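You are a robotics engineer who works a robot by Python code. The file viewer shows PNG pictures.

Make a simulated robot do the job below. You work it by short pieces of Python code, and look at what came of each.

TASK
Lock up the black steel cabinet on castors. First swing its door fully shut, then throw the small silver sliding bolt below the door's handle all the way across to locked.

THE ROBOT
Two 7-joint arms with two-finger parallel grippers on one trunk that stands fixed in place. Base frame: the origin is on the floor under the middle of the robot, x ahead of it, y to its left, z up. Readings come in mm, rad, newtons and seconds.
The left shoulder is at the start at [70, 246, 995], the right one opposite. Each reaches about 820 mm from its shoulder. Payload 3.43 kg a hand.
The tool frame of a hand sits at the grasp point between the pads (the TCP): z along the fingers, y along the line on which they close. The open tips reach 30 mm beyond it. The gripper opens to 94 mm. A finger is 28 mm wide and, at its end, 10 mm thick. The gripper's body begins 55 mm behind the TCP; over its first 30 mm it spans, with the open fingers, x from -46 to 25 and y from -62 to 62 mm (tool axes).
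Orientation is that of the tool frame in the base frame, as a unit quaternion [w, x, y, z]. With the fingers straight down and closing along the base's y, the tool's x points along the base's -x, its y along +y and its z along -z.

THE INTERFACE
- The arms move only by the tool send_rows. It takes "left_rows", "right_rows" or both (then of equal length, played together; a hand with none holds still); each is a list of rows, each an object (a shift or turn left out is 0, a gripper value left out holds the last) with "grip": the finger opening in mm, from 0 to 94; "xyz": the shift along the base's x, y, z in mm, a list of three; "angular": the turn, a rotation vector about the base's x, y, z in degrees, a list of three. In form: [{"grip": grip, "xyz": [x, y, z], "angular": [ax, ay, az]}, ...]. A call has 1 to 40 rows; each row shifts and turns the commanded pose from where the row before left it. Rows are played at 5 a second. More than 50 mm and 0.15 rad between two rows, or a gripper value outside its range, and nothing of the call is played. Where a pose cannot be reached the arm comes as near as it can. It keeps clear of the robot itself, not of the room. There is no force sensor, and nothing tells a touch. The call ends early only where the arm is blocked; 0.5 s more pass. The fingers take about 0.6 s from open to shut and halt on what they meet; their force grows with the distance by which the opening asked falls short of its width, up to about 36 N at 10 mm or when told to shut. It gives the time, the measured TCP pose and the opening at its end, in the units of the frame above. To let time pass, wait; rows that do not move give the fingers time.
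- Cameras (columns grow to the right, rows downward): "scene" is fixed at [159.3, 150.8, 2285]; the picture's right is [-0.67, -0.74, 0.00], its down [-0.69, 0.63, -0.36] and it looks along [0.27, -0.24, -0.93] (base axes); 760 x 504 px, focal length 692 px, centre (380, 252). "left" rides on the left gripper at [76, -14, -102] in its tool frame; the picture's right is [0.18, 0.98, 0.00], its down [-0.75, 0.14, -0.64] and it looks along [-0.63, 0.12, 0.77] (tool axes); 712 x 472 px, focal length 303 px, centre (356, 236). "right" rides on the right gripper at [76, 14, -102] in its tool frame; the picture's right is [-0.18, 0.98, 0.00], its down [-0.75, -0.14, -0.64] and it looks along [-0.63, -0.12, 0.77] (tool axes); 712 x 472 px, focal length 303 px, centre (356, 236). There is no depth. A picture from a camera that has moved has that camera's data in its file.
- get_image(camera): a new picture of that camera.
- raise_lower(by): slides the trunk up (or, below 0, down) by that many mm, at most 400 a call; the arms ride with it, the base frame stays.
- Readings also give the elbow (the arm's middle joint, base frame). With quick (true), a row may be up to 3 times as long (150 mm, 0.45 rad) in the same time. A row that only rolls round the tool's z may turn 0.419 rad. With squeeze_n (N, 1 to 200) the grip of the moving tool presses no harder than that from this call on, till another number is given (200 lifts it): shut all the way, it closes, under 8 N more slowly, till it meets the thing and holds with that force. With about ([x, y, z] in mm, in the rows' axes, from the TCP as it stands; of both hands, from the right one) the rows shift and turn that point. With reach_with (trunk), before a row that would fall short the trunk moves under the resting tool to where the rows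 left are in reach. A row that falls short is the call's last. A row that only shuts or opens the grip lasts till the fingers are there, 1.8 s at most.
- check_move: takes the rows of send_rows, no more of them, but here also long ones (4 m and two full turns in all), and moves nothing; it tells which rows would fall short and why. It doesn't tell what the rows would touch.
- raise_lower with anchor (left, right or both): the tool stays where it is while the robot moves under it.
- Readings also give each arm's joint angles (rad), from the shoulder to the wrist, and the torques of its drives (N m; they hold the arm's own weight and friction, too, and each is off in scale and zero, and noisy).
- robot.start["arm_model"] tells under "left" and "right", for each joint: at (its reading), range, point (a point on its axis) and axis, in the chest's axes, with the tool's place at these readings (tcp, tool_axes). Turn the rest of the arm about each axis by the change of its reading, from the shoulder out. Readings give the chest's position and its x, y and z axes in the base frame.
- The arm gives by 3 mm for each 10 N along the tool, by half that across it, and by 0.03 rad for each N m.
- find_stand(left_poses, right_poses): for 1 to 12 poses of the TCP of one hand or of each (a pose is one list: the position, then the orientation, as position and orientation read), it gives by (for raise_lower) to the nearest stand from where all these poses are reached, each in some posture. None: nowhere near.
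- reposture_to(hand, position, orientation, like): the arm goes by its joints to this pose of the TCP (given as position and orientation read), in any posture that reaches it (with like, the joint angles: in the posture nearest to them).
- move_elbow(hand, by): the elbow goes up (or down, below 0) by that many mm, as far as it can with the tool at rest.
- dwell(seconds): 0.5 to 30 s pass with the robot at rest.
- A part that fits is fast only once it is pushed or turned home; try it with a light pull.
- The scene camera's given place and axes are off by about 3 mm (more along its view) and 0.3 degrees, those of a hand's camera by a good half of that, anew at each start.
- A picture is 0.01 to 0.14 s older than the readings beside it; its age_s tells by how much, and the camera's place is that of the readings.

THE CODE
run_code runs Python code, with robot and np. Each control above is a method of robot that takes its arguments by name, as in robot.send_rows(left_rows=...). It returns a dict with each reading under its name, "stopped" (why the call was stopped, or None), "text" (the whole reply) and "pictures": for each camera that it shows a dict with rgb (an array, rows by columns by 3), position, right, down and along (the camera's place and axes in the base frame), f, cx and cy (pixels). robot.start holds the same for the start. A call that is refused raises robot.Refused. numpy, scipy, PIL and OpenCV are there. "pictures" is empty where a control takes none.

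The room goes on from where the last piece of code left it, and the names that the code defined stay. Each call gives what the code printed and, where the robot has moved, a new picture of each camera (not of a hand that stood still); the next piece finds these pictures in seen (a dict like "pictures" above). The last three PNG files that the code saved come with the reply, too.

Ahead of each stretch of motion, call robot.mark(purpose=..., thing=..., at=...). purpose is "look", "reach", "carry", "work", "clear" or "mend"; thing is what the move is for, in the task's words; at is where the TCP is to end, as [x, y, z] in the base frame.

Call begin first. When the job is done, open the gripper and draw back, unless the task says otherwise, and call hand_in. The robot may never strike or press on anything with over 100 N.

Request:
begin()

```text
The code runs in /workdir/runs/start0.
clock: 0.0
left_position: [567.9, -31.1, 904.2]
left_orientation: [0.0, 0.001, 1.0, 0.0]
left_width: 94.2
left_joint angles: [2.257, -0.227, 0.618, 0.983, 0.113, -1.569, 1.124]
left_joint torques: [15.96, 5.94, 2.55, -7.82, 0.13, 0.07, 0.06]
left_elbow: [300.0, 164.6, 1150.3]
right_position: [390.1, -438.1, 874.2]
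right_orientation: [-0.001, 0.0, 1.0, 0.001]
right_width: 93.9
right_joint angles: [2.958, 0.213, -0.489, 2.04, 0.131, -0.983, -0.173]
right_joint torques: [6.67, -7.57, 1.36, -4.2, -0.02, -0.03, -0.03]
right_elbow: [150.9, -319.8, 1268.2]
trunk travel left (down, up): [-575.0, 265.0]
chest position: [-0.4, 0.0, 994.7]
chest axes: [[1.0, 0.0002, -0.0001], [-0.0002, 1.0, 0.0002], [0.0001, -0.0002, 1.0]]
at 0 s; pictures: scene, right, left
```

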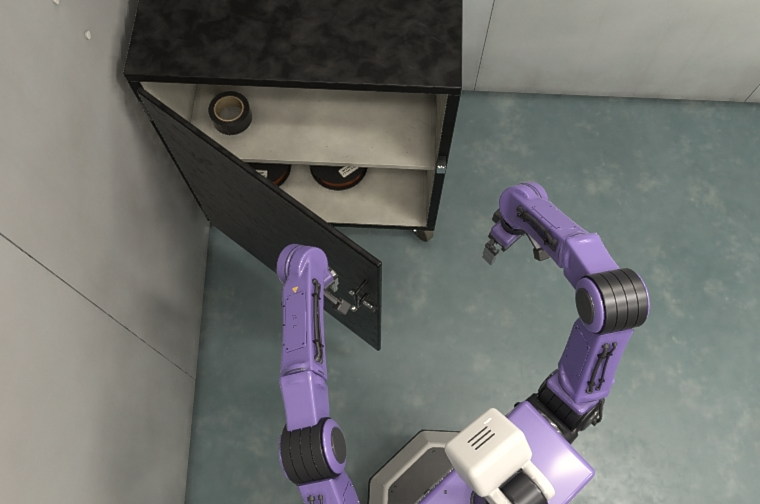

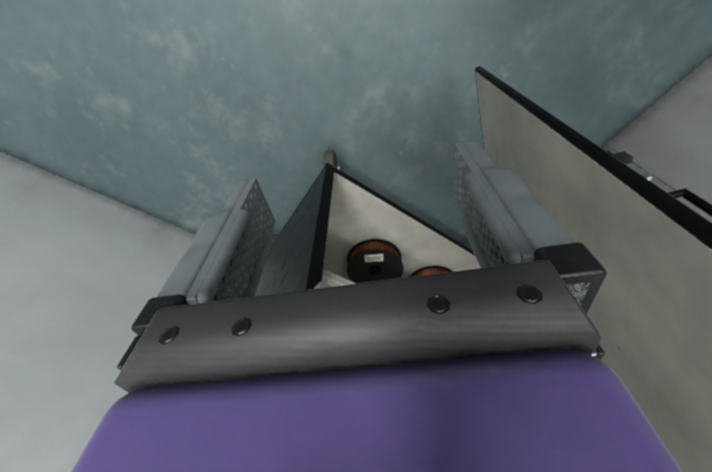

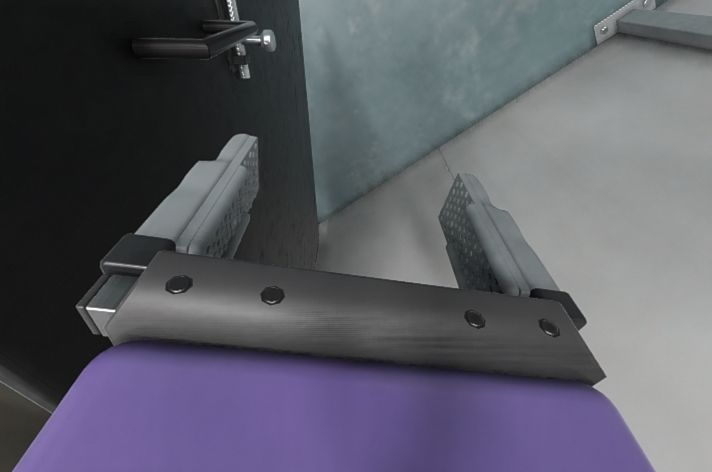

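```python
from PIL import Image
import cv2
S=robot.start
print(S.keys())
for k,p in S['pictures'].items():
    print(k,{a:(np.round(b,4) if a!='rgb' else b.shape) for a,b in p.items()})
print(S['arm_model'])
def crop(p,box,s,name):
    im=Image.fromarray(np.asarray(p['rgb']).astype(np.uint8)).crop(box)
    im=im.resize((im.width*s,im.height*s),Image.BICUBIC); im.save(name)
P0=S['pictures']
crop(P0['scene'],(290,230,420,360),7,'a.png')
crop(P0['left'],(110,0,330,130),5,'b.png')
crop(P0['scene'],(100,0,500,360),3,'c.png')
```

```text
dict_keys(['stopped', 'text', 'clock', 'left_position', 'left_orientation', 'left_width', 'left_joint angles', 'left_joint torques', 'left_elbow', 'right_position', 'right_orientation', 'right_width', 'right_joint angles', 'right_joint torques', 'right_elbow', 'trunk travel left (down, up)', 'chest position', 'chest axes', 'pictures', 'arm_model'])
scene {'position': array([ 159.3,  150.8, 2285. ]), 'right': array([-0.6737, -0.739 ,  0.    ]), 'down': array([-0.6891,  0.6282, -0.3613]), 'along': array([ 0.267 , -0.2434, -0.9325]), 'f': np.float64(692.4), 'cx': np.float64(380.0), 'cy': np.float64(252.0), 'age_s': np.float64(0.054), 'rgb': (504, 760, 3)}
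right {'position': array([ 314.7, -424.2,  977.4]), 'right': array([0.1847, 0.9828, 0.0016]), 'down': array([ 0.7522, -0.1423,  0.6434]), 'along': array([ 0.6326, -0.1176, -0.7655]), 'f': np.float64(303.2), 'cx': np.float64(356.0), 'cy': np.float64(236.0), 'age_s': np.float64(0.028), 'rgb': (472, 712, 3)}
left {'position': array([ 491.6,  -45. , 1006.9]), 'right': array([-1.855e-01,  9.827e-01,  3.000e-04]), 'down': array([0.7534, 0.142 , 0.642 ]), 'along': array([ 0.6308,  0.1193, -0.7666]), 'f': np.float64(303.2), 'cx': np.float64(356.0), 'cy': np.float64(236.0), 'age_s': np.float64(0.018), 'rgb': (472, 712, 3)}
{'left': {'at': [2.25601, -0.22777, 0.61732, 0.98227, 0.11292, -1.56835, 1.12417], 'range': [[-1.15192, 2.96706], [-0.40143, 2.56563], [-2.56563, 2.56563], [0.03491, 2.51327], [-2.86234, 2.86234], [-2.86234, 2.86234], [-3.00197, 3.00197]], 'point': [[69.9, 177.2, 0.0], [69.9, 246.4, 0.0], [135.4, 226.8, 53.6], [300.6, 164.4, 157.4], [394.1, 104.5, 157.4], [567.8, -30.7, 100.3], [567.8, -30.7, 45.3]], 'axis': [[0.0, -1.0, 0.0002], [-0.6329, 0.0001, 0.7742], [-0.7542, 0.2257, -0.6166], [0.5089, 0.7943, -0.3318], [-0.7639, 0.5944, 0.2515], [-0.7812, -0.3739, 0.4999], [-0.0005, 0.0003, 1.0]], 'slides': [False, False, False, False, False, False, False], 'tcp': [567.9, -30.8, -89.7], 'tool_axes': [[-1.0, 0.0, -0.0005], [0.0, 1.0, -0.0003], [0.0005, -0.0003, -1.0]]}, 'right': {'at': [2.95833, 0.2131, -0.48922, 2.04064, 0.1302, -0.98314, -0.17226], 'range': [[-1.15192, 2.96706], [-0.40143, 2.56563], [-2.56563, 2.56563], [0.03491, 2.51327], [-2.86234, 2.86234], [-2.86234, 2.86234], [-3.00197, 3.00197]], 'point': [[69.9, -176.9, 0.1], [69.9, -246.1, 0.1], [85.3, -264.5, 83.6], [146.6, -320.9, 270.7], [235.2, -366.3, 221.4], [389.2, -437.7, 70.0], [389.2, -437.7, 15.0]],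 'axis': [[0.0, -1.0, 0.0002], [0.9833, 0.0, -0.1822], [0.1781, -0.2114, 0.961], [0.4961, 0.8627, 0.0979], [0.6771, -0.3139, -0.6656], [-0.1484, -0.8531, -0.5001], [0.0003, -0.0001, -1.0]], 'slides': [False, False, False, False, False, False, False], 'tcp': [389.3, -437.7, -120.0], 'tool_axes': [[-1.0, 0.0001, -0.0003], [0.0001, 1.0, -0.0001], [0.0003, -0.0001, -1.0]]}}
at 0 s; pictures: a.png, b.png, c.png
```

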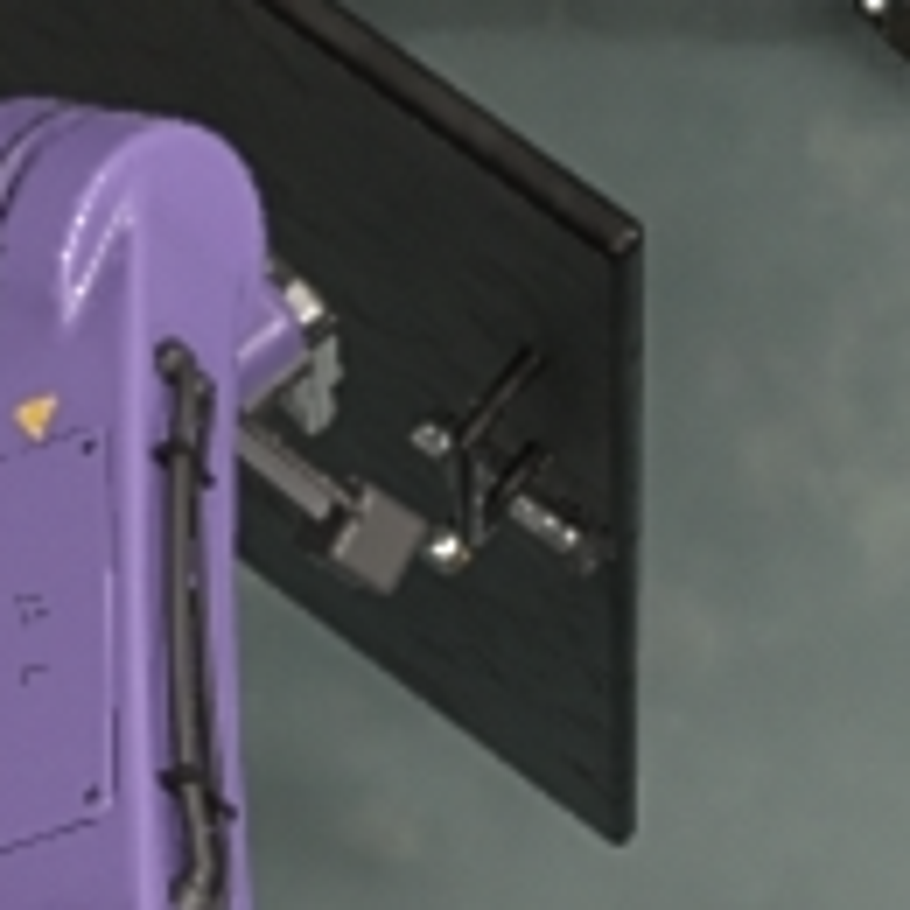

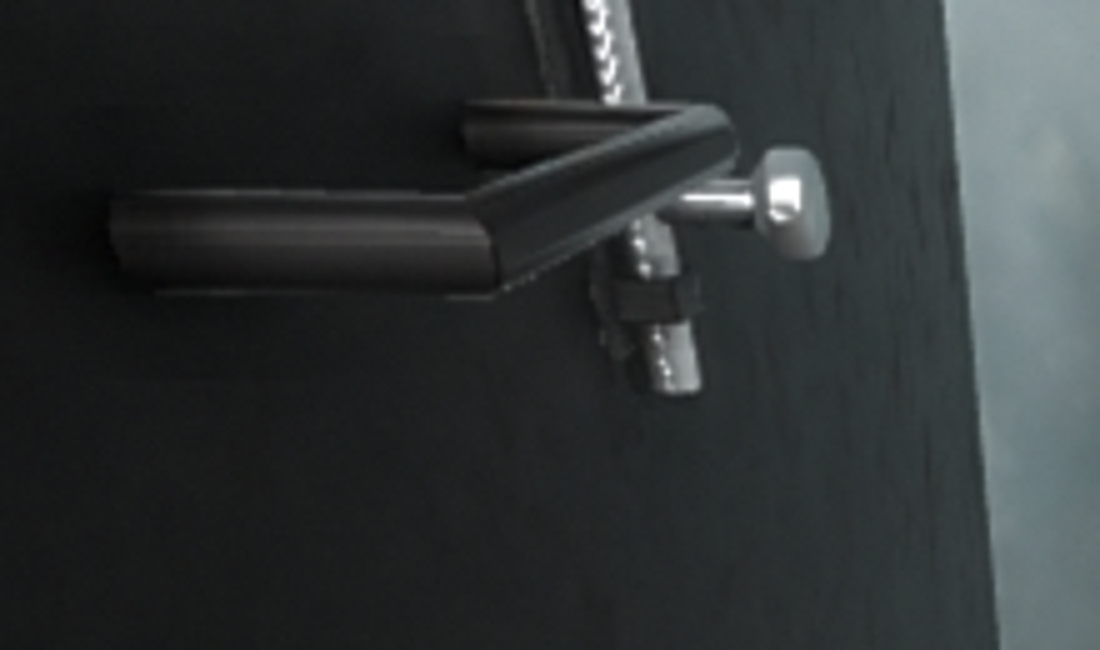

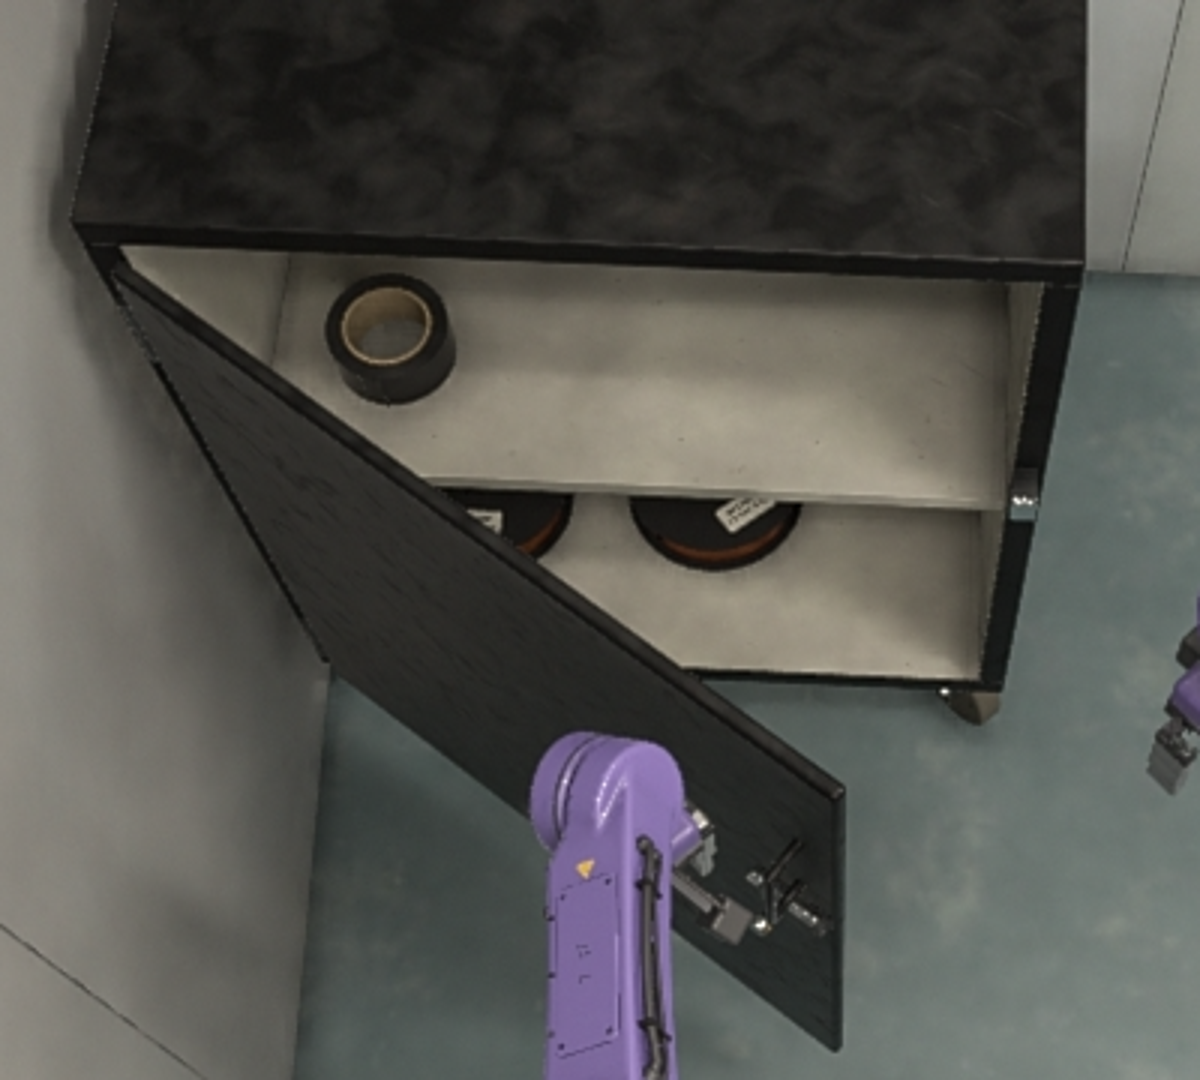

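```python
np.set_printoptions(precision=1,suppress=True)
def ray(p,u,v):
    d=np.array(p['along'])+np.array(p['right'])*(u-p['cx'])/p['f']+np.array(p['down'])*(v-p['cy'])/p['f']
    return np.array(p['position'],float),d/np.linalg.norm(d)
def tri(*obs):
    A=np.zeros((3,3));b=np.zeros(3);R=[ray(*o) for o in obs]
    for o,d in R:
        M=np.eye(3)-np.outer(d,d);A+=M;b+=M@o
    x=np.linalg.solve(A,b)
    return x,[round(float(np.linalg.norm(np.cross(x-o,d))),1) for o,d in R]
def atz(p,u,v,z):
    o,d=ray(p,u,v);return o+d*(z-o[2])/d[2]
def proj(p,X):
    r=np.array(X,float)-np.array(p['position']);a=r@np.array(p['along'])
    return np.array([p['cx']+p['f']*(r@np.array(p['right']))/a,p['cy']+p['f']*(r@np.array(p['down']))/a])
sc,L,R=P0['scene'],P0['left'],P0['right']
print('door bottom',tri((sc,379,350),(R,478,68)))
print('cab bottom right',tri((sc,433,230),(R,329,165)))
print('handle top outer',tri((sc,356.1,293.3),(L,208,48.6)))
print('handle top root',tri((sc,366,280.5),(L,133,48.6)))
print('handle low outer',tri((sc,357.5,306),(L,253,26.5)))
print('handle low root',tri((sc,367,294.5),(L,203,26.5)))
print('knob',tri((sc,353.6,308.6),(L,268,40.6)))
print('bolt tail',tri((sc,349.5,291),(L,245.5,78)))
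print('hinge bottom',tri((sc,209,220),(L,319,223)))
for g,n in ((P0['right'],'r'),(P0['left'],'l'),(P0['scene'],'s')):
    im=(255*(np.asarray(g['rgb'])/255.)**0.55).astype(np.uint8)
    Image.fromarray(im).resize((im.shape[1]*2,im.shape[0]*2),Image.BICUBIC).save(n+'.png')
```

```text
door bottom (array([ 519.7, -175. ,  193.3]), [2.1, 2.1])
cab bottom right (array([ 698.5, -576. ,  183.6]), [3.6, 3.6])
handle top outer (array([ 545. , -131. ,  787.7]), [5.2, 5.2])
handle top root (array([ 548.4, -165.2,  805.9]), [4.6, 4.6])
handle low outer (array([ 533.3, -118.4,  741.3]), [5.8, 5.8])
handle low root (array([ 544.7, -160.8,  717.2]), [4.6, 4.6])
knob (array([ 544.7, -114.4,  706.1]), [4.3, 4.3])
bolt tail (array([ 607.2, -157.8,  610. ]), [5.2, 5.2])
hinge bottom (array([1363.2,  -68.6,  -97.8]), [15.4, 15.4])
at 0 s; pictures: r.png, l.png, s.png
```

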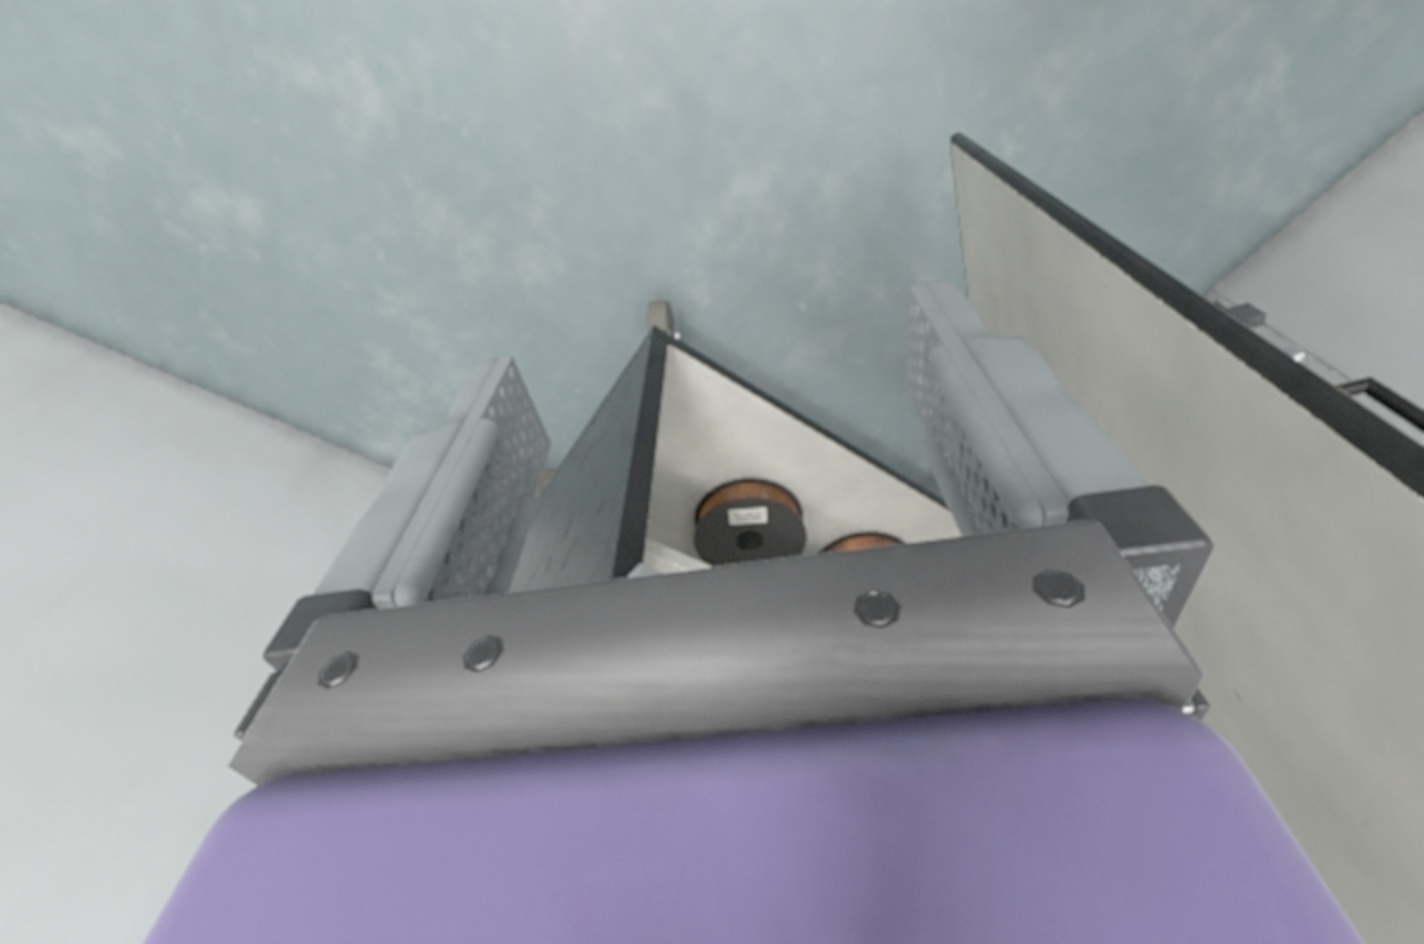

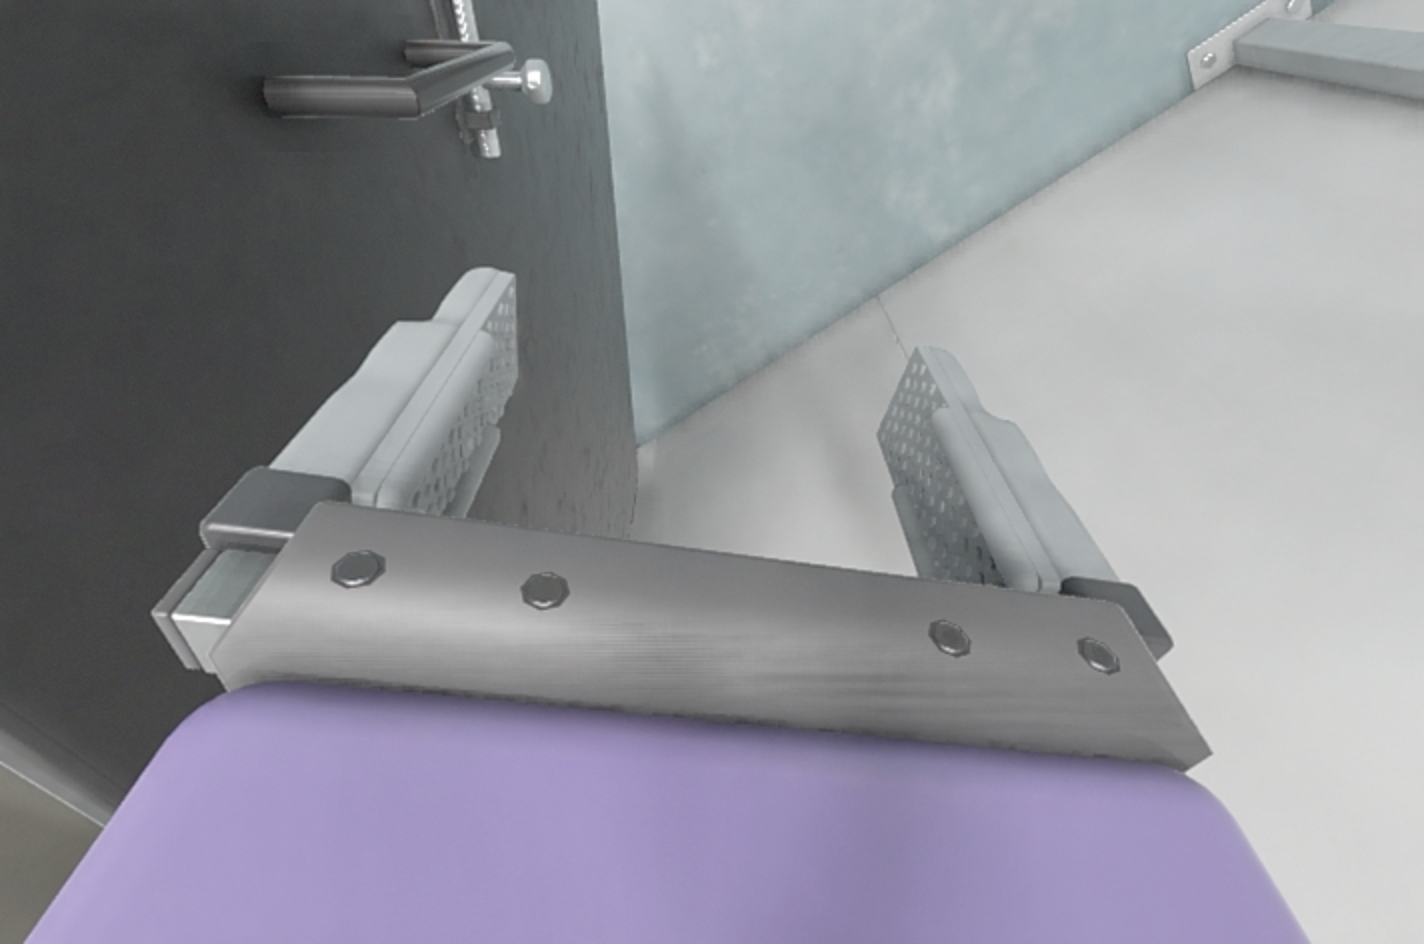

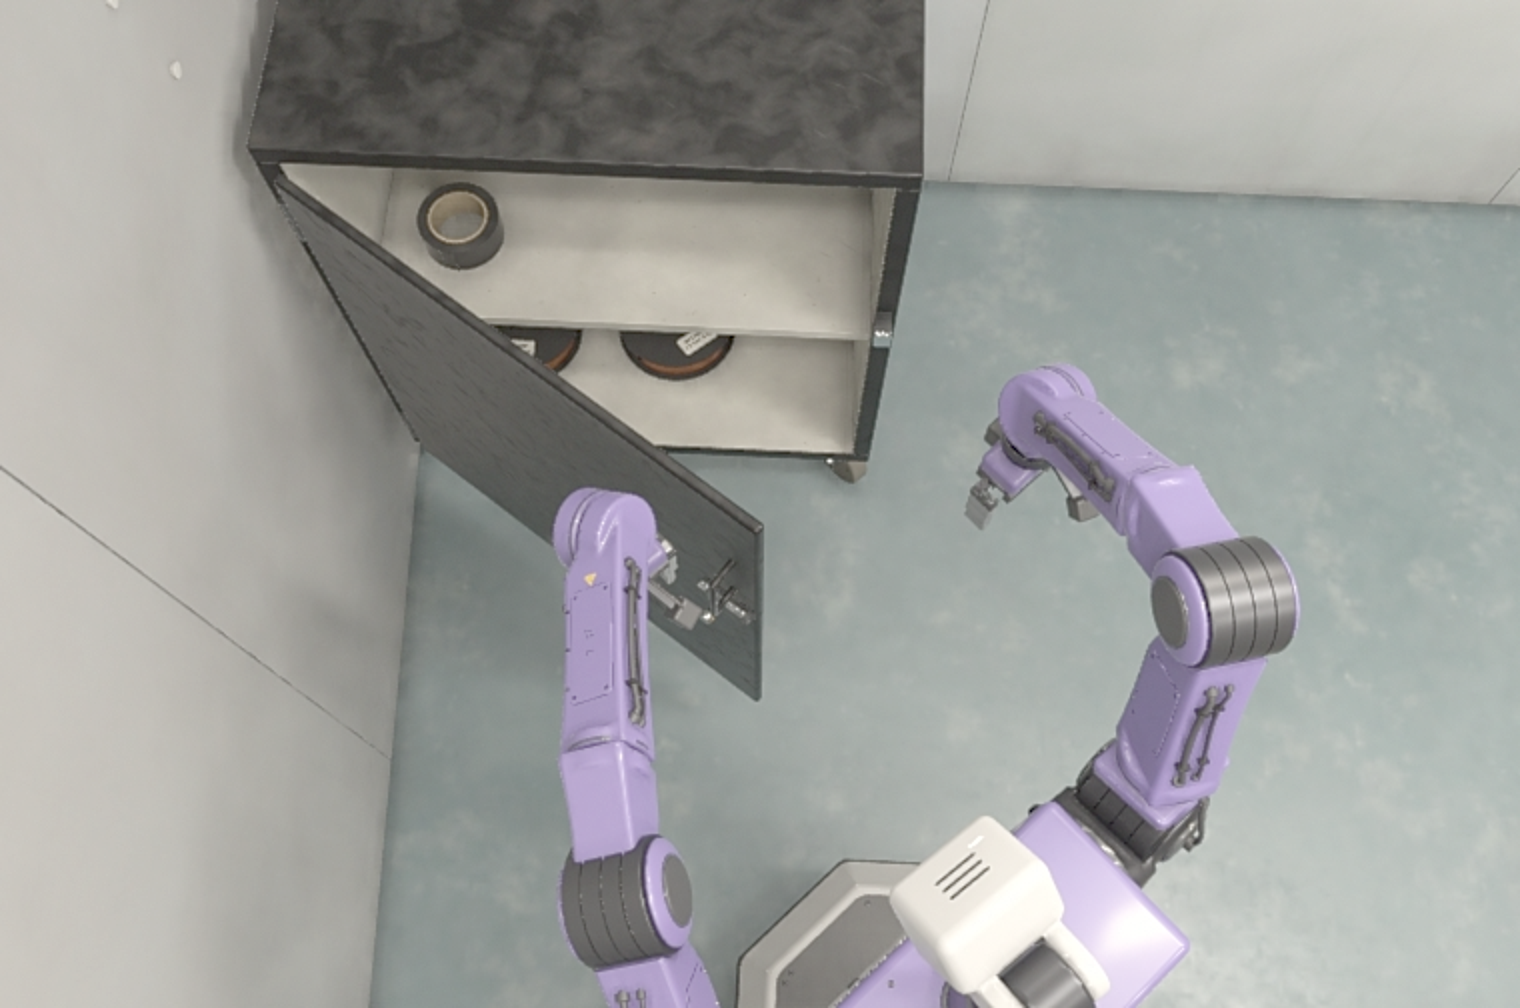

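```python
for z in (100,150,193):
    print('z',z,'door free bottom',atz(sc,379,350,z),'hinge bottom',atz(sc,209,220,z),'cab br',atz(sc,433,230,z), 'R:',atz(R,478,68,z),atz(R,329,165,z))
for z in (900,950,1000,1050,1100):
    print('z',z,'door free top',atz(sc,379,263.5,z),'hinge top',atz(sc,139.5,92,z),'cab tr',atz(sc,461,88,z),'cab tl',atz(sc,124.5,74,z))
print('castor',atz(sc,425,240,10),atz(R,329,151,10))
def gam(p,box,s,name,g=0.5):
    a=np.asarray(p['rgb']).astype(float)/255
    im=Image.fromarray((255*a**g).astype(np.uint8)).crop(box)
    im.resize((im.width*s,im.height*s),Image.BICUBIC).save(name)
gam(sc,(400,70,480,250),6,'a.png')
gam(sc,(110,60,230,240),6,'b.png')
gam(R,(570,110,712,260),7,'c.png')
```

```text
z 100 door free bottom [ 537.9 -190.   100. ] hinge bottom [1269.3  -63.7  100. ] cab br [ 722.3 -608.2  100. ] R: [ 541.7 -145.1  100. ] [ 736.  -588.7  100. ]
z 150 door free bottom [ 529.2 -182.2  150. ] hinge bottom [1243.9  -58.8  150. ] cab br [ 709.4 -590.8  150. ] R: [ 528.8 -161.   150. ] [ 712.  -579.3  150. ]
z 193 door free bottom [ 521.8 -175.5  193. ] hinge bottom [1222.   -54.6  193. ] cab br [ 698.4 -575.9  193. ] R: [ 517.7 -174.7  193. ] [ 691.4 -571.3  193. ]
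z 900 door free top [ 537.9 -191.4  900. ] hinge top [1236.4  -64.3  900. ] cab tr [ 734.  -631.9  900. ] cab tl [1302.   -67.3  900. ]
z 950 door free top [ 524.2 -179.1  950. ] hinge top [1197.5  -56.6  950. ] cab tr [ 713.2 -603.7  950. ] cab tl [1260.8  -59.4  950. ]
z 1000 door free top [ 510.5 -166.7 1000. ] hinge top [1158.6  -48.8 1000. ] cab tr [ 692.5 -575.4 1000. ] cab tl [1219.5  -51.5 1000. ]
z 1050 door free top [ 496.9 -154.4 1050. ] hinge top [1119.7  -41.  1050. ] cab tr [ 671.7 -547.2 1050. ] cab tl [1178.3  -43.7 1050. ]
z 1100 door free top [ 483.2 -142.  1100. ] hinge top [1080.8  -33.3 1100. ] cab tr [ 651.  -518.9 1100. ] cab tl [1137.   -35.8 1100. ]
castor [ 736.9 -591.7   10. ] [ 729.1 -593.2   10. ]
at 0 s; pictures: a.png, b.png, c.png
```

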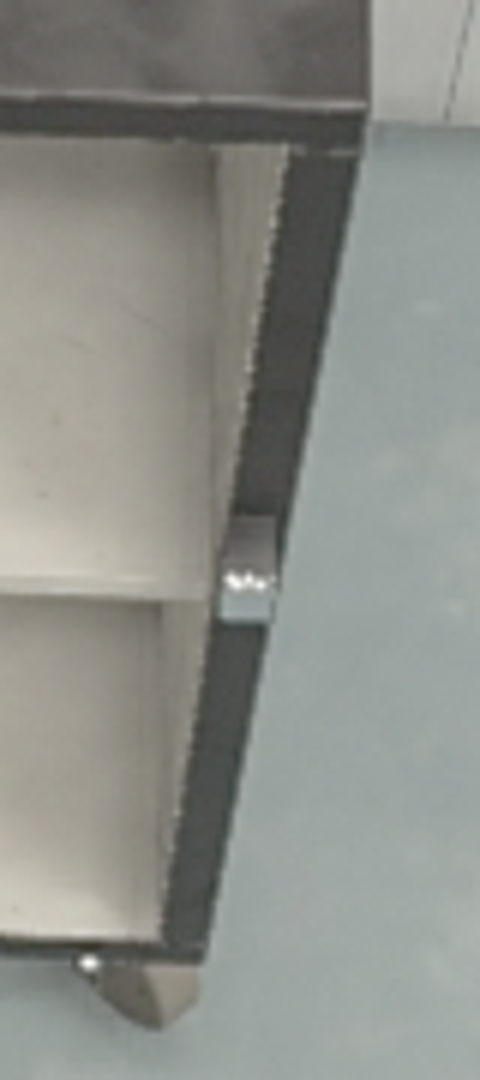

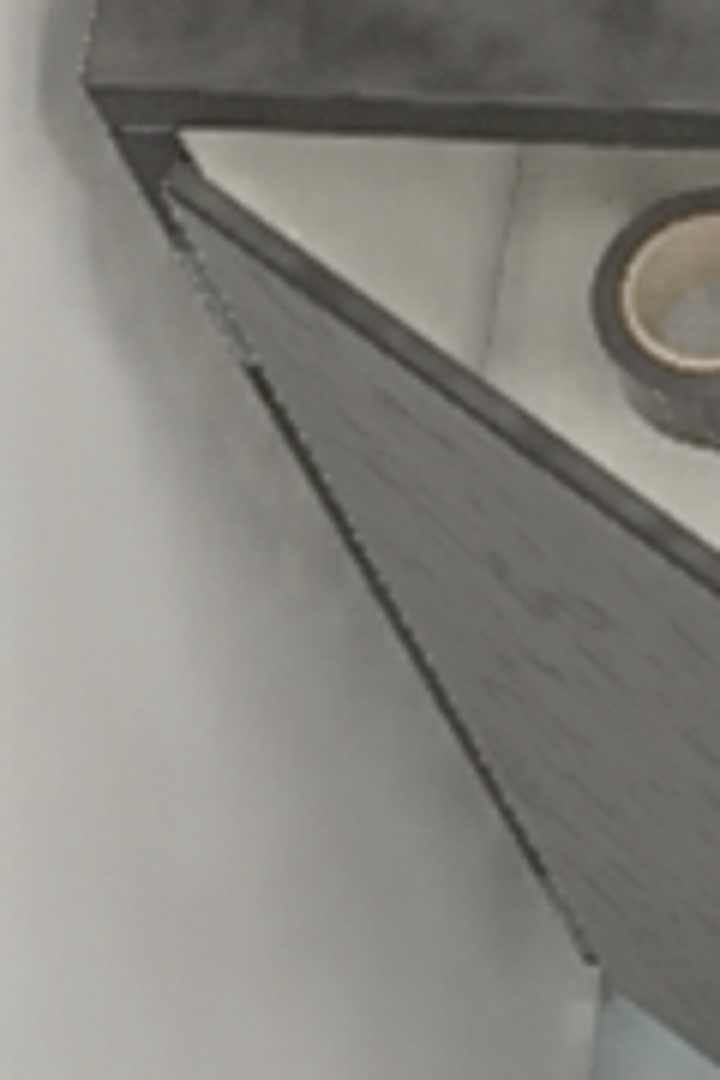

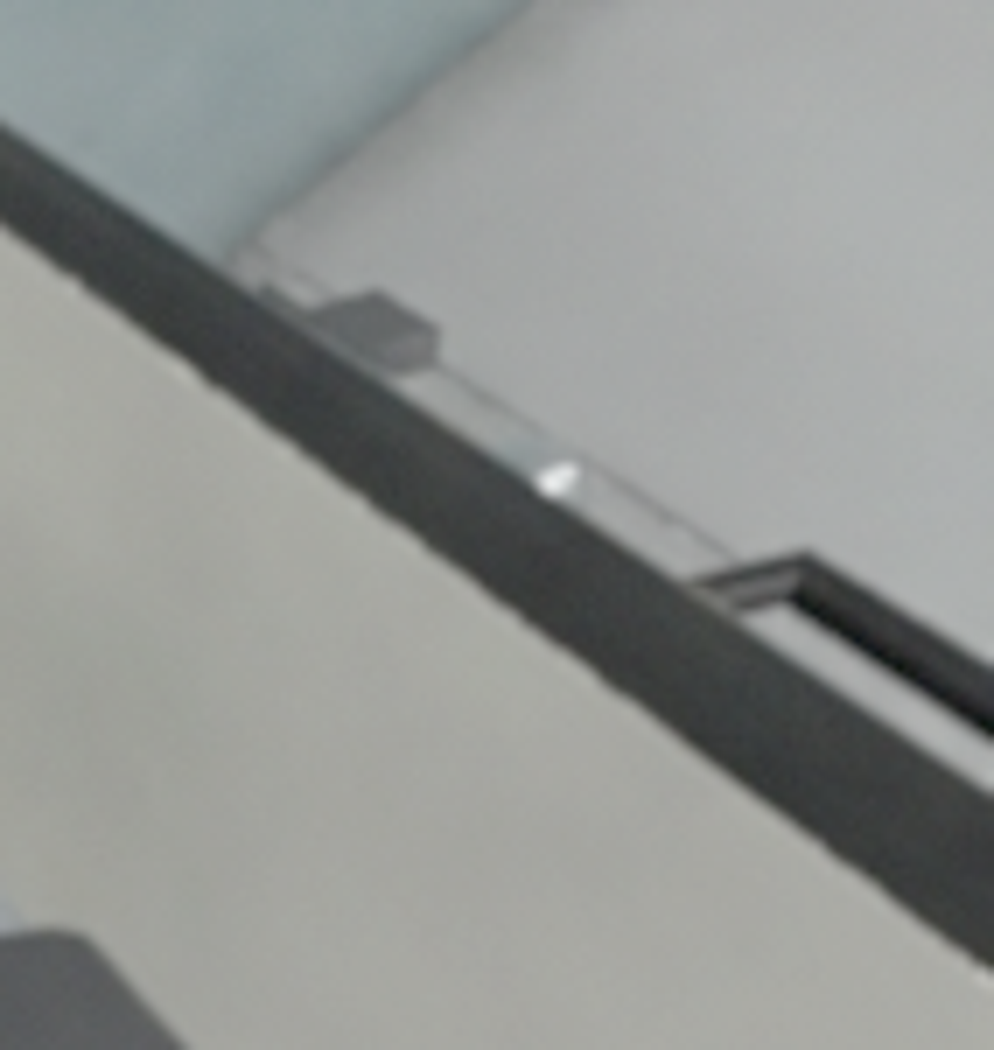

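```python
print('handle low outer LR',tri((R,685,192),(L,252,26.5)))
print('handle low outer SR',tri((R,685,192),(sc,357.5,306)))
print('handle low all',tri((R,685,192),(sc,357.5,306),(L,252,26.5)))
print('knob LR',tri((R,649.7,178.6),(L,268,40.6)))
print('knob SR',tri((R,649.7,178.6),(sc,353.6,308.6)))
print('guide SR',tri((R,623,157),(sc,374,309.5)))
print('tip SR',tri((R,649.7,178.6),(sc,371,306.5)))
for z in (600,650,700,750,800,850):
    print(z,'knob',atz(sc,353.6,308.6,z),atz(L,268,40.6,z),'keeper',atz(sc,441,167,z),'htop',atz(L,208,48.6,z),atz(sc,356.1,293.3,z),'hroot',atz(L,133,48.6,z))
# door bottom edge in left cam and right cam
for z in (190,):
    print([atz(L,u,v,z) for u,v in ((299.5,0),(307,100),(318.5,222))])
    print([atz(R,u,v,z) for u,v in ((475.5,70),(484,150))])
    print([atz(sc,u,v,z) for u,v in ((378.3,350.9),(325,310),(275,272),(211,223))])
print([atz(sc,u,v,960) for u,v in ((377.4,265.7),(381.4,262.6),(110+165/6,60+190/6),(110+185/6,60+165/6))])
gam(sc,(335,270,390,325),16,'a.png',0.6)
gam(L,(190,0,300,100),9,'b.png',0.6)
gam(sc,(420,145,460,185),20,'c.png',0.6)
```

```text
handle low outer LR (array([ 536.3, -123.3,  711.8]), [2.6, 2.6])
handle low outer SR (array([ 540.8, -126.4,  713.9]), [3.2, 3.2])
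handle low all (array([ 538.6, -124.9,  713.1]), [0.5, 6.0, 5.6])
knob LR (array([ 550. , -120. ,  664.7]), [0.8, 0.8])
knob SR (array([ 553.1, -123.1,  667.3]), [3.8, 3.8])
guide SR (array([ 520. , -159.5,  662.8]), [2.8, 2.8])
tip SR (array([ 524.9, -153.5,  699. ]), [0.0, 0.0])
600 knob [ 573.3 -136.2  600. ] [ 560.2 -133.7  600. ] keeper [ 713.7 -580.8  600. ] htop [ 581.  -201.7  600. ] [ 599.3 -167.9  600. ] hroot [ 597.1 -286.7  600. ]
650 knob [ 561.  -127.7  650. ] [ 551.8 -122.8  650. ] keeper [ 697.3 -559.1  650. ] htop [ 570.  -182.5  650. ] [ 586.3 -158.4  650. ] hroot [ 584.1 -257.   650. ]
700 knob [ 548.7 -119.2  700. ] [ 543.4 -111.9  700. ] keeper [ 680.8 -537.4  700. ] htop [ 559.  -163.2  700. ] [ 573.2 -148.9  700. ] hroot [ 571.1 -227.3  700. ]
750 knob [ 536.4 -110.7  750. ] [ 534.9 -101.   750. ] keeper [ 664.4 -515.7  750. ] htop [ 548.1 -143.9  750. ] [ 560.2 -139.5  750. ] hroot [ 558.2 -197.6  750. ]
800 knob [ 524.1 -102.2  800. ] [526.5 -90.1 800. ] keeper [ 647.9 -494.   800. ] htop [ 537.1 -124.7  800. ] [ 547.1 -130.   800. ] hroot [ 545.2 -167.9  800. ]
850 knob [511.9 -93.6 850. ] [518.1 -79.2 850. ] keeper [ 631.5 -472.3  850. ] htop [ 526.1 -105.4  850. ] [ 534.1 -120.6  850. ] hroot [ 532.3 -138.2  850. ]
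[array([ 542.5, -157.5,  190. ]), array([ 741.7, -124.9,  190. ]), array([1126.6,  -54. ,  190. ])]
[array([ 521.6, -179.2,  190. ]), array([ 728. , -143.5,  190. ])]
[array([ 521.7, -172.5,  190. ]), array([ 731.1, -136.6,  190. ]), array([ 935.3, -100.7,  190. ]), array([1210.5,  -53.2,  190. ])]
[array([ 520.1, -171. ,  960. ]), array([ 519.6, -181.5,  960. ]), array([1193.5,  -52.2,  960. ]), array([1197.5,  -64.2,  960. ])]
at 0 s; pictures: a.png, b.png, c.png
```

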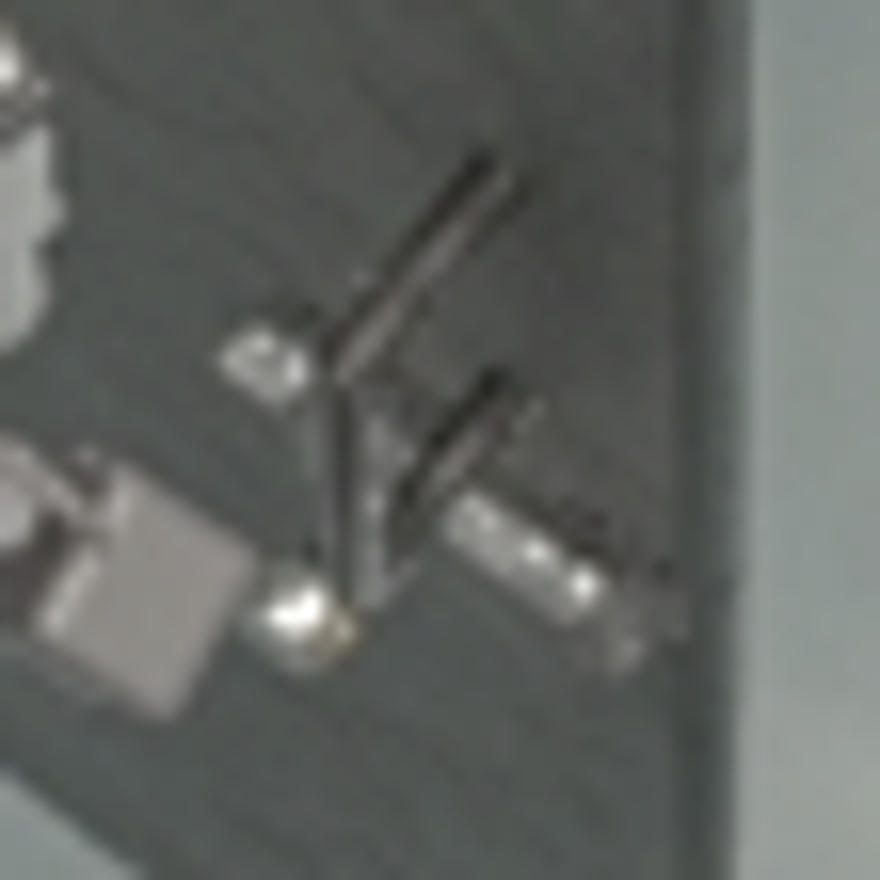

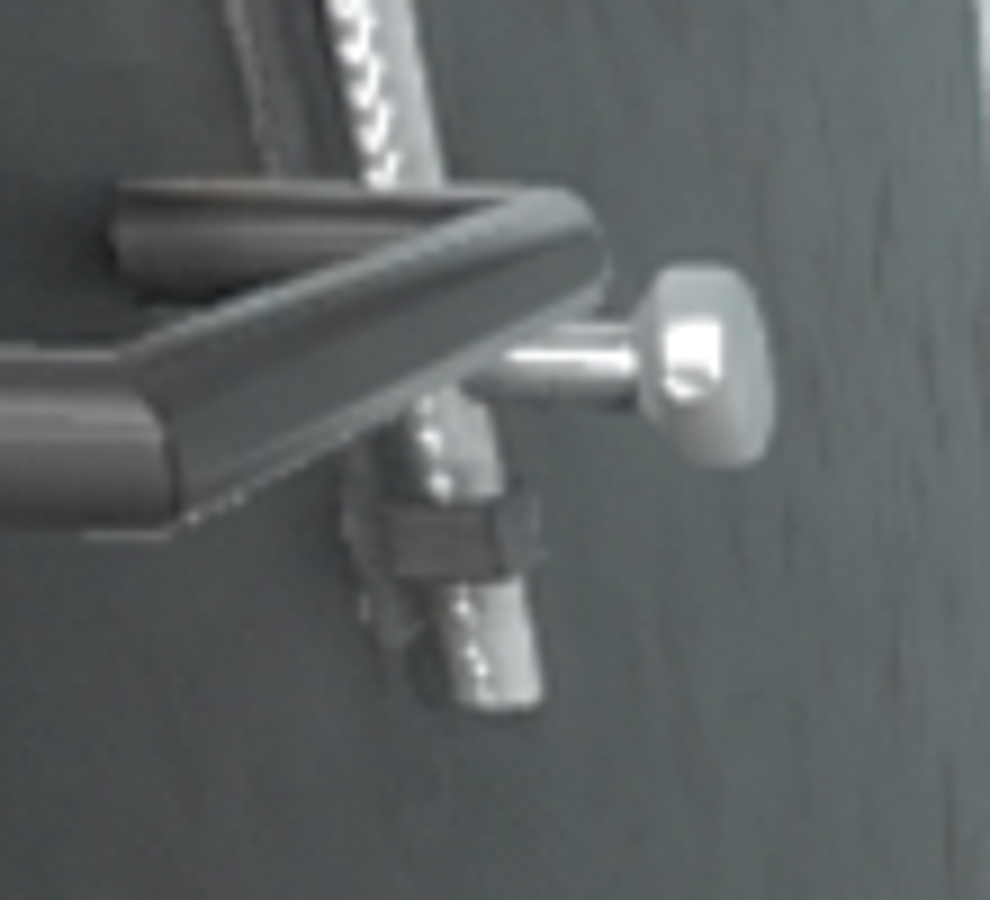

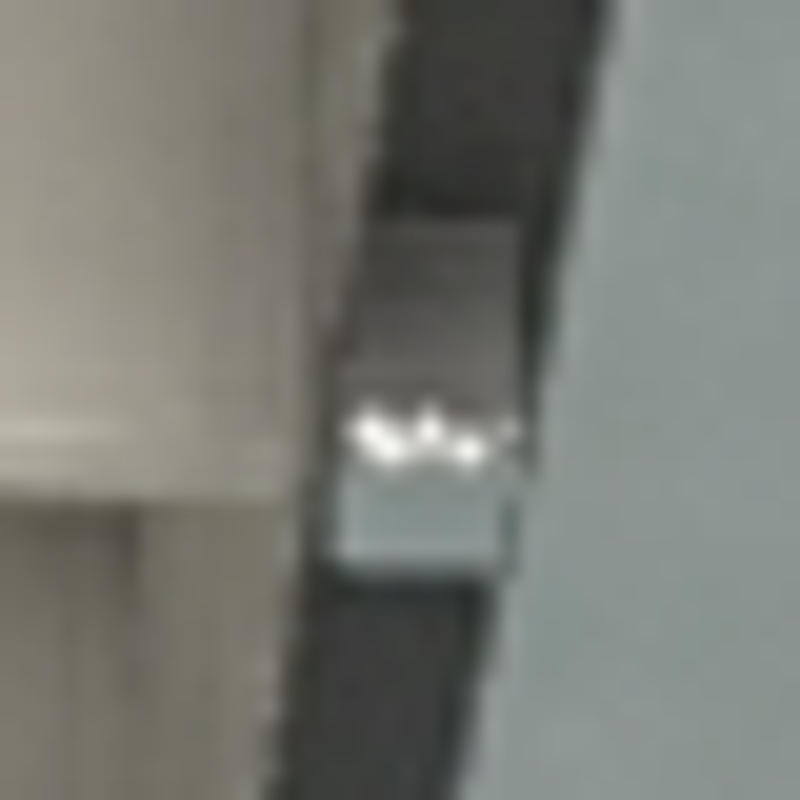

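```python
from scipy.spatial.transform import Rotation as Rot, Slerp
def ori(psi,phi,roll=0):
    a,b=np.radians([psi,phi])
    z=np.array([np.cos(b)*np.cos(a),np.cos(b)*np.sin(a),-np.sin(b)]);y=np.array([-np.sin(a),np.cos(a),0]);x=np.cross(y,z)
    return Rot.from_matrix(np.c_[x,y,z])*Rot.from_rotvec([0,0,np.radians(roll)])
def q_of(Rr):
    q=Rr.as_quat();return [q[3],q[0],q[1],q[2]]
def R_of(q): return Rot.from_quat([q[1],q[2],q[3],q[0]])
def rows_from(p0,R0,poses):
    rows=[];p,Rr=np.array(p0,float),R0
    for P in poses:
        pp,RR=np.array(P[0],float),P[1]
        row={'xyz':[float(v) for v in pp-p],'angular':[float(v) for v in np.degrees((RR*Rr.inv()).as_rotvec())]}
        if len(P)>2 and P[2] is not None: row['grip']=float(P[2])
        rows.append(row);p,Rr=pp,RR
    return rows
p0=np.array(S['right_position']);R0=R_of(S['right_orientation'])
H=np.array([1195,-50,0.]);hb=np.array([538,-124,755.])
def rz(P,a,H=H): return H+Rot.from_rotvec([0,0,np.radians(a)]).apply(np.array(P)-H)
print(rz(hb,35),rz([551,-121,665],35))
for psi0,psi1,phi in ((-80,-45,0),(-80,-45,20),(-70,-35,20),(-60,-45,20),(-45,-45,20),(-60,-45,0),(-80,-45,35)):
    O=ori(psi0,phi);pre=hb-80*O.apply([0,0,1])
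    poses=[([400,-200,800],ori(psi0/2,(phi+90)/2)),([420,-80,780],O),(pre,O),(hb,O)]+[(rz(hb,35*k/4),ori(psi0+(psi1-psi0)*k/4,phi)) for k in (1,2,3,4)]+[([690,-470,670],ori(psi1,phi)),([670,-490,670],ori(psi1,phi))]
    try:
        r=robot.check_move(right_rows=rows_from(p0,R0,poses));print(psi0,psi1,phi,r['text'])
    except Exception as e: print(psi0,psi1,phi,'ERR',e)
```

```text
[ 699.3 -487.5  755. ] [ 708.2 -477.5  665. ]
-80 -45 0 right hand would fall short: row 1, 2, 3, 4, 5, 6 (row 1: the arm would meet the robot's body; short by 136.0 mm and 0.576 rad; another posture of the arm reaches the last pose; with reach_with the robot looks for a place from which the rows are in reach)
-80 -45 20 right hand would fall short: row 1, 2, 3, 4, 5, 6, 7 (row 1: the arm would meet the robot's body; short by 118.0 mm and 0.436 rad; another posture of the arm reaches the last pose; with reach_with the robot looks for a place from which the rows are in reach)
-70 -35 20 right hand would fall short: row 1, 2, 3, 4, 5, 6 (row 1: the arm would meet the robot's body; short by 117.0 mm and 0.384 rad; another posture of the arm reaches the last pose; with reach_with the robot looks for a place from which the rows are in reach)
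-60 -45 20 right hand would fall short: row 1, 2, 3, 4, 5, 6 (row 1: the arm would meet the robot's body; short by 114.0 mm and 0.349 rad; another posture of the arm reaches the last pose; with reach_with the robot looks for a place from which the rows are in reach)
-45 -45 20 right hand would fall short: row 1, 2, 3, 4 (row 1: the arm would meet the robot's body; short by 111.0 mm and 0.332 rad; another posture of the arm reaches the last pose; with reach_with the robot looks for a place from which the rows are in reach)
-60 -45 0 right hand would fall short: row 1, 2, 3, 4, 5 (row 1: the arm would meet the robot's body; short by 133.0 mm and 0.489 rad; another posture of the arm reaches the last pose; with reach_with the robot looks for a place from which the rows are in reach)
-80 -45 35 right hand would fall short: row 1, 2, 3, 4, 5, 6, 7 (row 1: the arm would meet the robot's body; short by 93.0 mm and 0.314 rad; another posture of the arm reaches the last pose; with reach_with the robot looks for a place from which the rows are in reach)
at 0 s; pictures: scene
```

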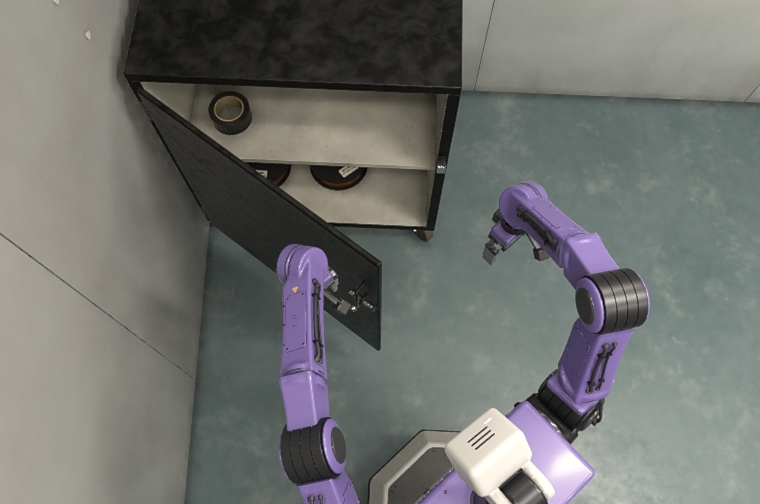

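```python
from scipy.optimize import least_squares
AM=S['arm_model']
def fk(q,hand='right',cz=994.7):
    m=AM[hand];Rm=np.eye(3);t=np.zeros(3);pts=[]
    for i in range(7):
        a=np.array(m['axis'][i]);a=a/np.linalg.norm(a);p=np.array(m['point'][i])
        pts.append(Rm@p+t+[0,0,cz])
        Ri=Rot.from_rotvec(a*(q[i]-m['at'][i])).as_matrix()
        t=t+Rm@(p-Ri@p);Rm=Rm@Ri
    T=np.array(m['tool_axes']).T
    return Rm@np.array(m['tcp'])+t+[0,0,cz],Rot.from_matrix(Rm@T),np.array(pts)
def ik(p,O,q0,hand='right',cz=994.7,w=0.02):
    rg=np.array(AM[hand]['range'])
    def f(q):
        a,b,_=fk(q,hand,cz)
        return np.r_[(a-p)/10,(b*O.inv()).as_rotvec()*30,w*(q-q0)]
    r=least_squares(f,np.clip(q0,rg[:,0]+.03,rg[:,1]-.03),bounds=(rg[:,0]+.02,rg[:,1]-.02))
    return r.x,np.linalg.norm(r.fun[:6])
np.set_printoptions(precision=2,suppress=True,linewidth=150)
q0=np.array(S['right_joint angles'])
print(fk(q0))
rng=np.random.default_rng(0);rg=np.array(AM['right']['range'])
for name,p,O in (('h-60',hb,ori(-60,10)),('h-30',hb,ori(-30,10)),('bolt',np.array([690,-470,670]),ori(-45,15))):
    print(name)
    q,e=ik(p,O,q0);print(' near',q,round(e,3),fk(q)[2][3])
    for k in range(10):
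        q,e=ik(p,O,rng.uniform(rg[:,0],rg[:,1]))
        if e<0.05: print('  ',q,fk(q)[2][3])
```

```text
(array([ 389.59, -437.67,  874.79]), Rotation.from_matrix(array([[-1., -0.,  0.],
                            [-0.,  1.,  0.],
                            [-0.,  0., -1.]])), array([[  69.9 , -176.9 ,  994.8 ],
       [  69.9 , -246.1 ,  994.8 ],
       [  85.33, -264.49, 1078.3 ],
       [ 146.69, -320.87, 1265.38],
       [ 235.31, -366.27, 1216.12],
       [ 389.37, -437.7 , 1064.79],
       [ 389.4 , -437.69, 1009.79]]))
h-60
 near [ 1.91 -0.38  0.46  1.41  0.79  2.08 -1.2 ] 0.0 [ 327.73 -126.14 1056.66]
   [ 0.54 -0.    2.22  1.42 -2.14  2.66 -2.8 ] [ 234.53 -222.16  756.02]
   [ 0.6   0.04  2.14  1.42 -2.18  2.83 -2.91] [ 248.09 -233.45  765.06]
   [ 1.91 -0.38  0.46  1.41 -0.95 -2.08 -2.93] [ 327.74 -126.14 1056.63]
   [ 1.67 -0.06  0.82  1.41 -0.15  2.7  -1.75] [ 358.02 -205.77 1002.11]
   [ 0.31 -0.25  2.55  1.42 -2.18  2.13 -2.52] [ 177.16 -159.23  738.59]
   [ 1.91 -0.38  0.46  1.41 -0.95 -2.08 -2.93] [ 327.74 -126.14 1056.63]
   [ 1.9  -0.38  0.46  1.41 -0.95 -2.09 -2.92] [ 328.42 -127.38 1056.16]
   [ 1.82 -0.24  0.6   1.41 -1.   -2.3  -2.82] [ 344.19 -159.97 1039.95]
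h-30
 near [ 2.09 -0.38  0.4   1.84  0.54  1.72 -0.81] 0.0 [ 312.66 -127.63 1103.11]
   [ 0.61  0.41  1.95  1.84 -1.45  2.17 -2.41] [ 237.56 -336.16  774.64]
   [ 0.37  0.28  2.2   1.84  2.84 -1.92  1.95] [ 188.37 -303.99  735.37]
   [ 2.09 -0.38  0.4   1.84  0.54  1.72 -0.81] [ 312.66 -127.63 1103.11]
   [ 1.97 -0.14  0.54  1.84  0.21  1.99 -1.07] [ 341.85 -189.61 1081.69]
bolt
 near [ 1.57 -0.07 -0.43  1.05  0.9   0.78 -0.43] 0.0 [ 359.62 -238.3   968.44]
   [ 0.91  0.71  1.85  1.05 -0.61  1.25 -1.61] [ 262.22 -414.12  855.25]
   [ 1.13  0.73  1.43  1.05 -2.84 -1.28  2.4 ] [ 282.17 -416.24  891.42]
   [ 1.63  0.2   0.01  1.05 -2.08 -1.01  2.98] [ 354.95 -303.42  982.34]
   [ 1.25  0.7   1.2   1.05 -0.3   1.28 -1.36] [ 293.66 -411.94  910.42]
   [ 1.13  0.73  1.43  1.05 -2.84 -1.28  2.4 ] [ 282.17 -416.24  891.42]
   [ 1.43  0.61  0.83  1.05 -0.09  1.25 -1.19] [ 313.98 -395.1   940.81]
   [ 1.13  0.73  1.43  1.05 -2.84 -1.28  2.4 ] [ 282.17 -416.24  891.42]
   [ 1.21  0.71  1.28  1.05 -0.34  1.28 -1.4 ] [ 289.65 -413.88  903.94]
at 0 s; pictures: none, as the robot has not moved
```

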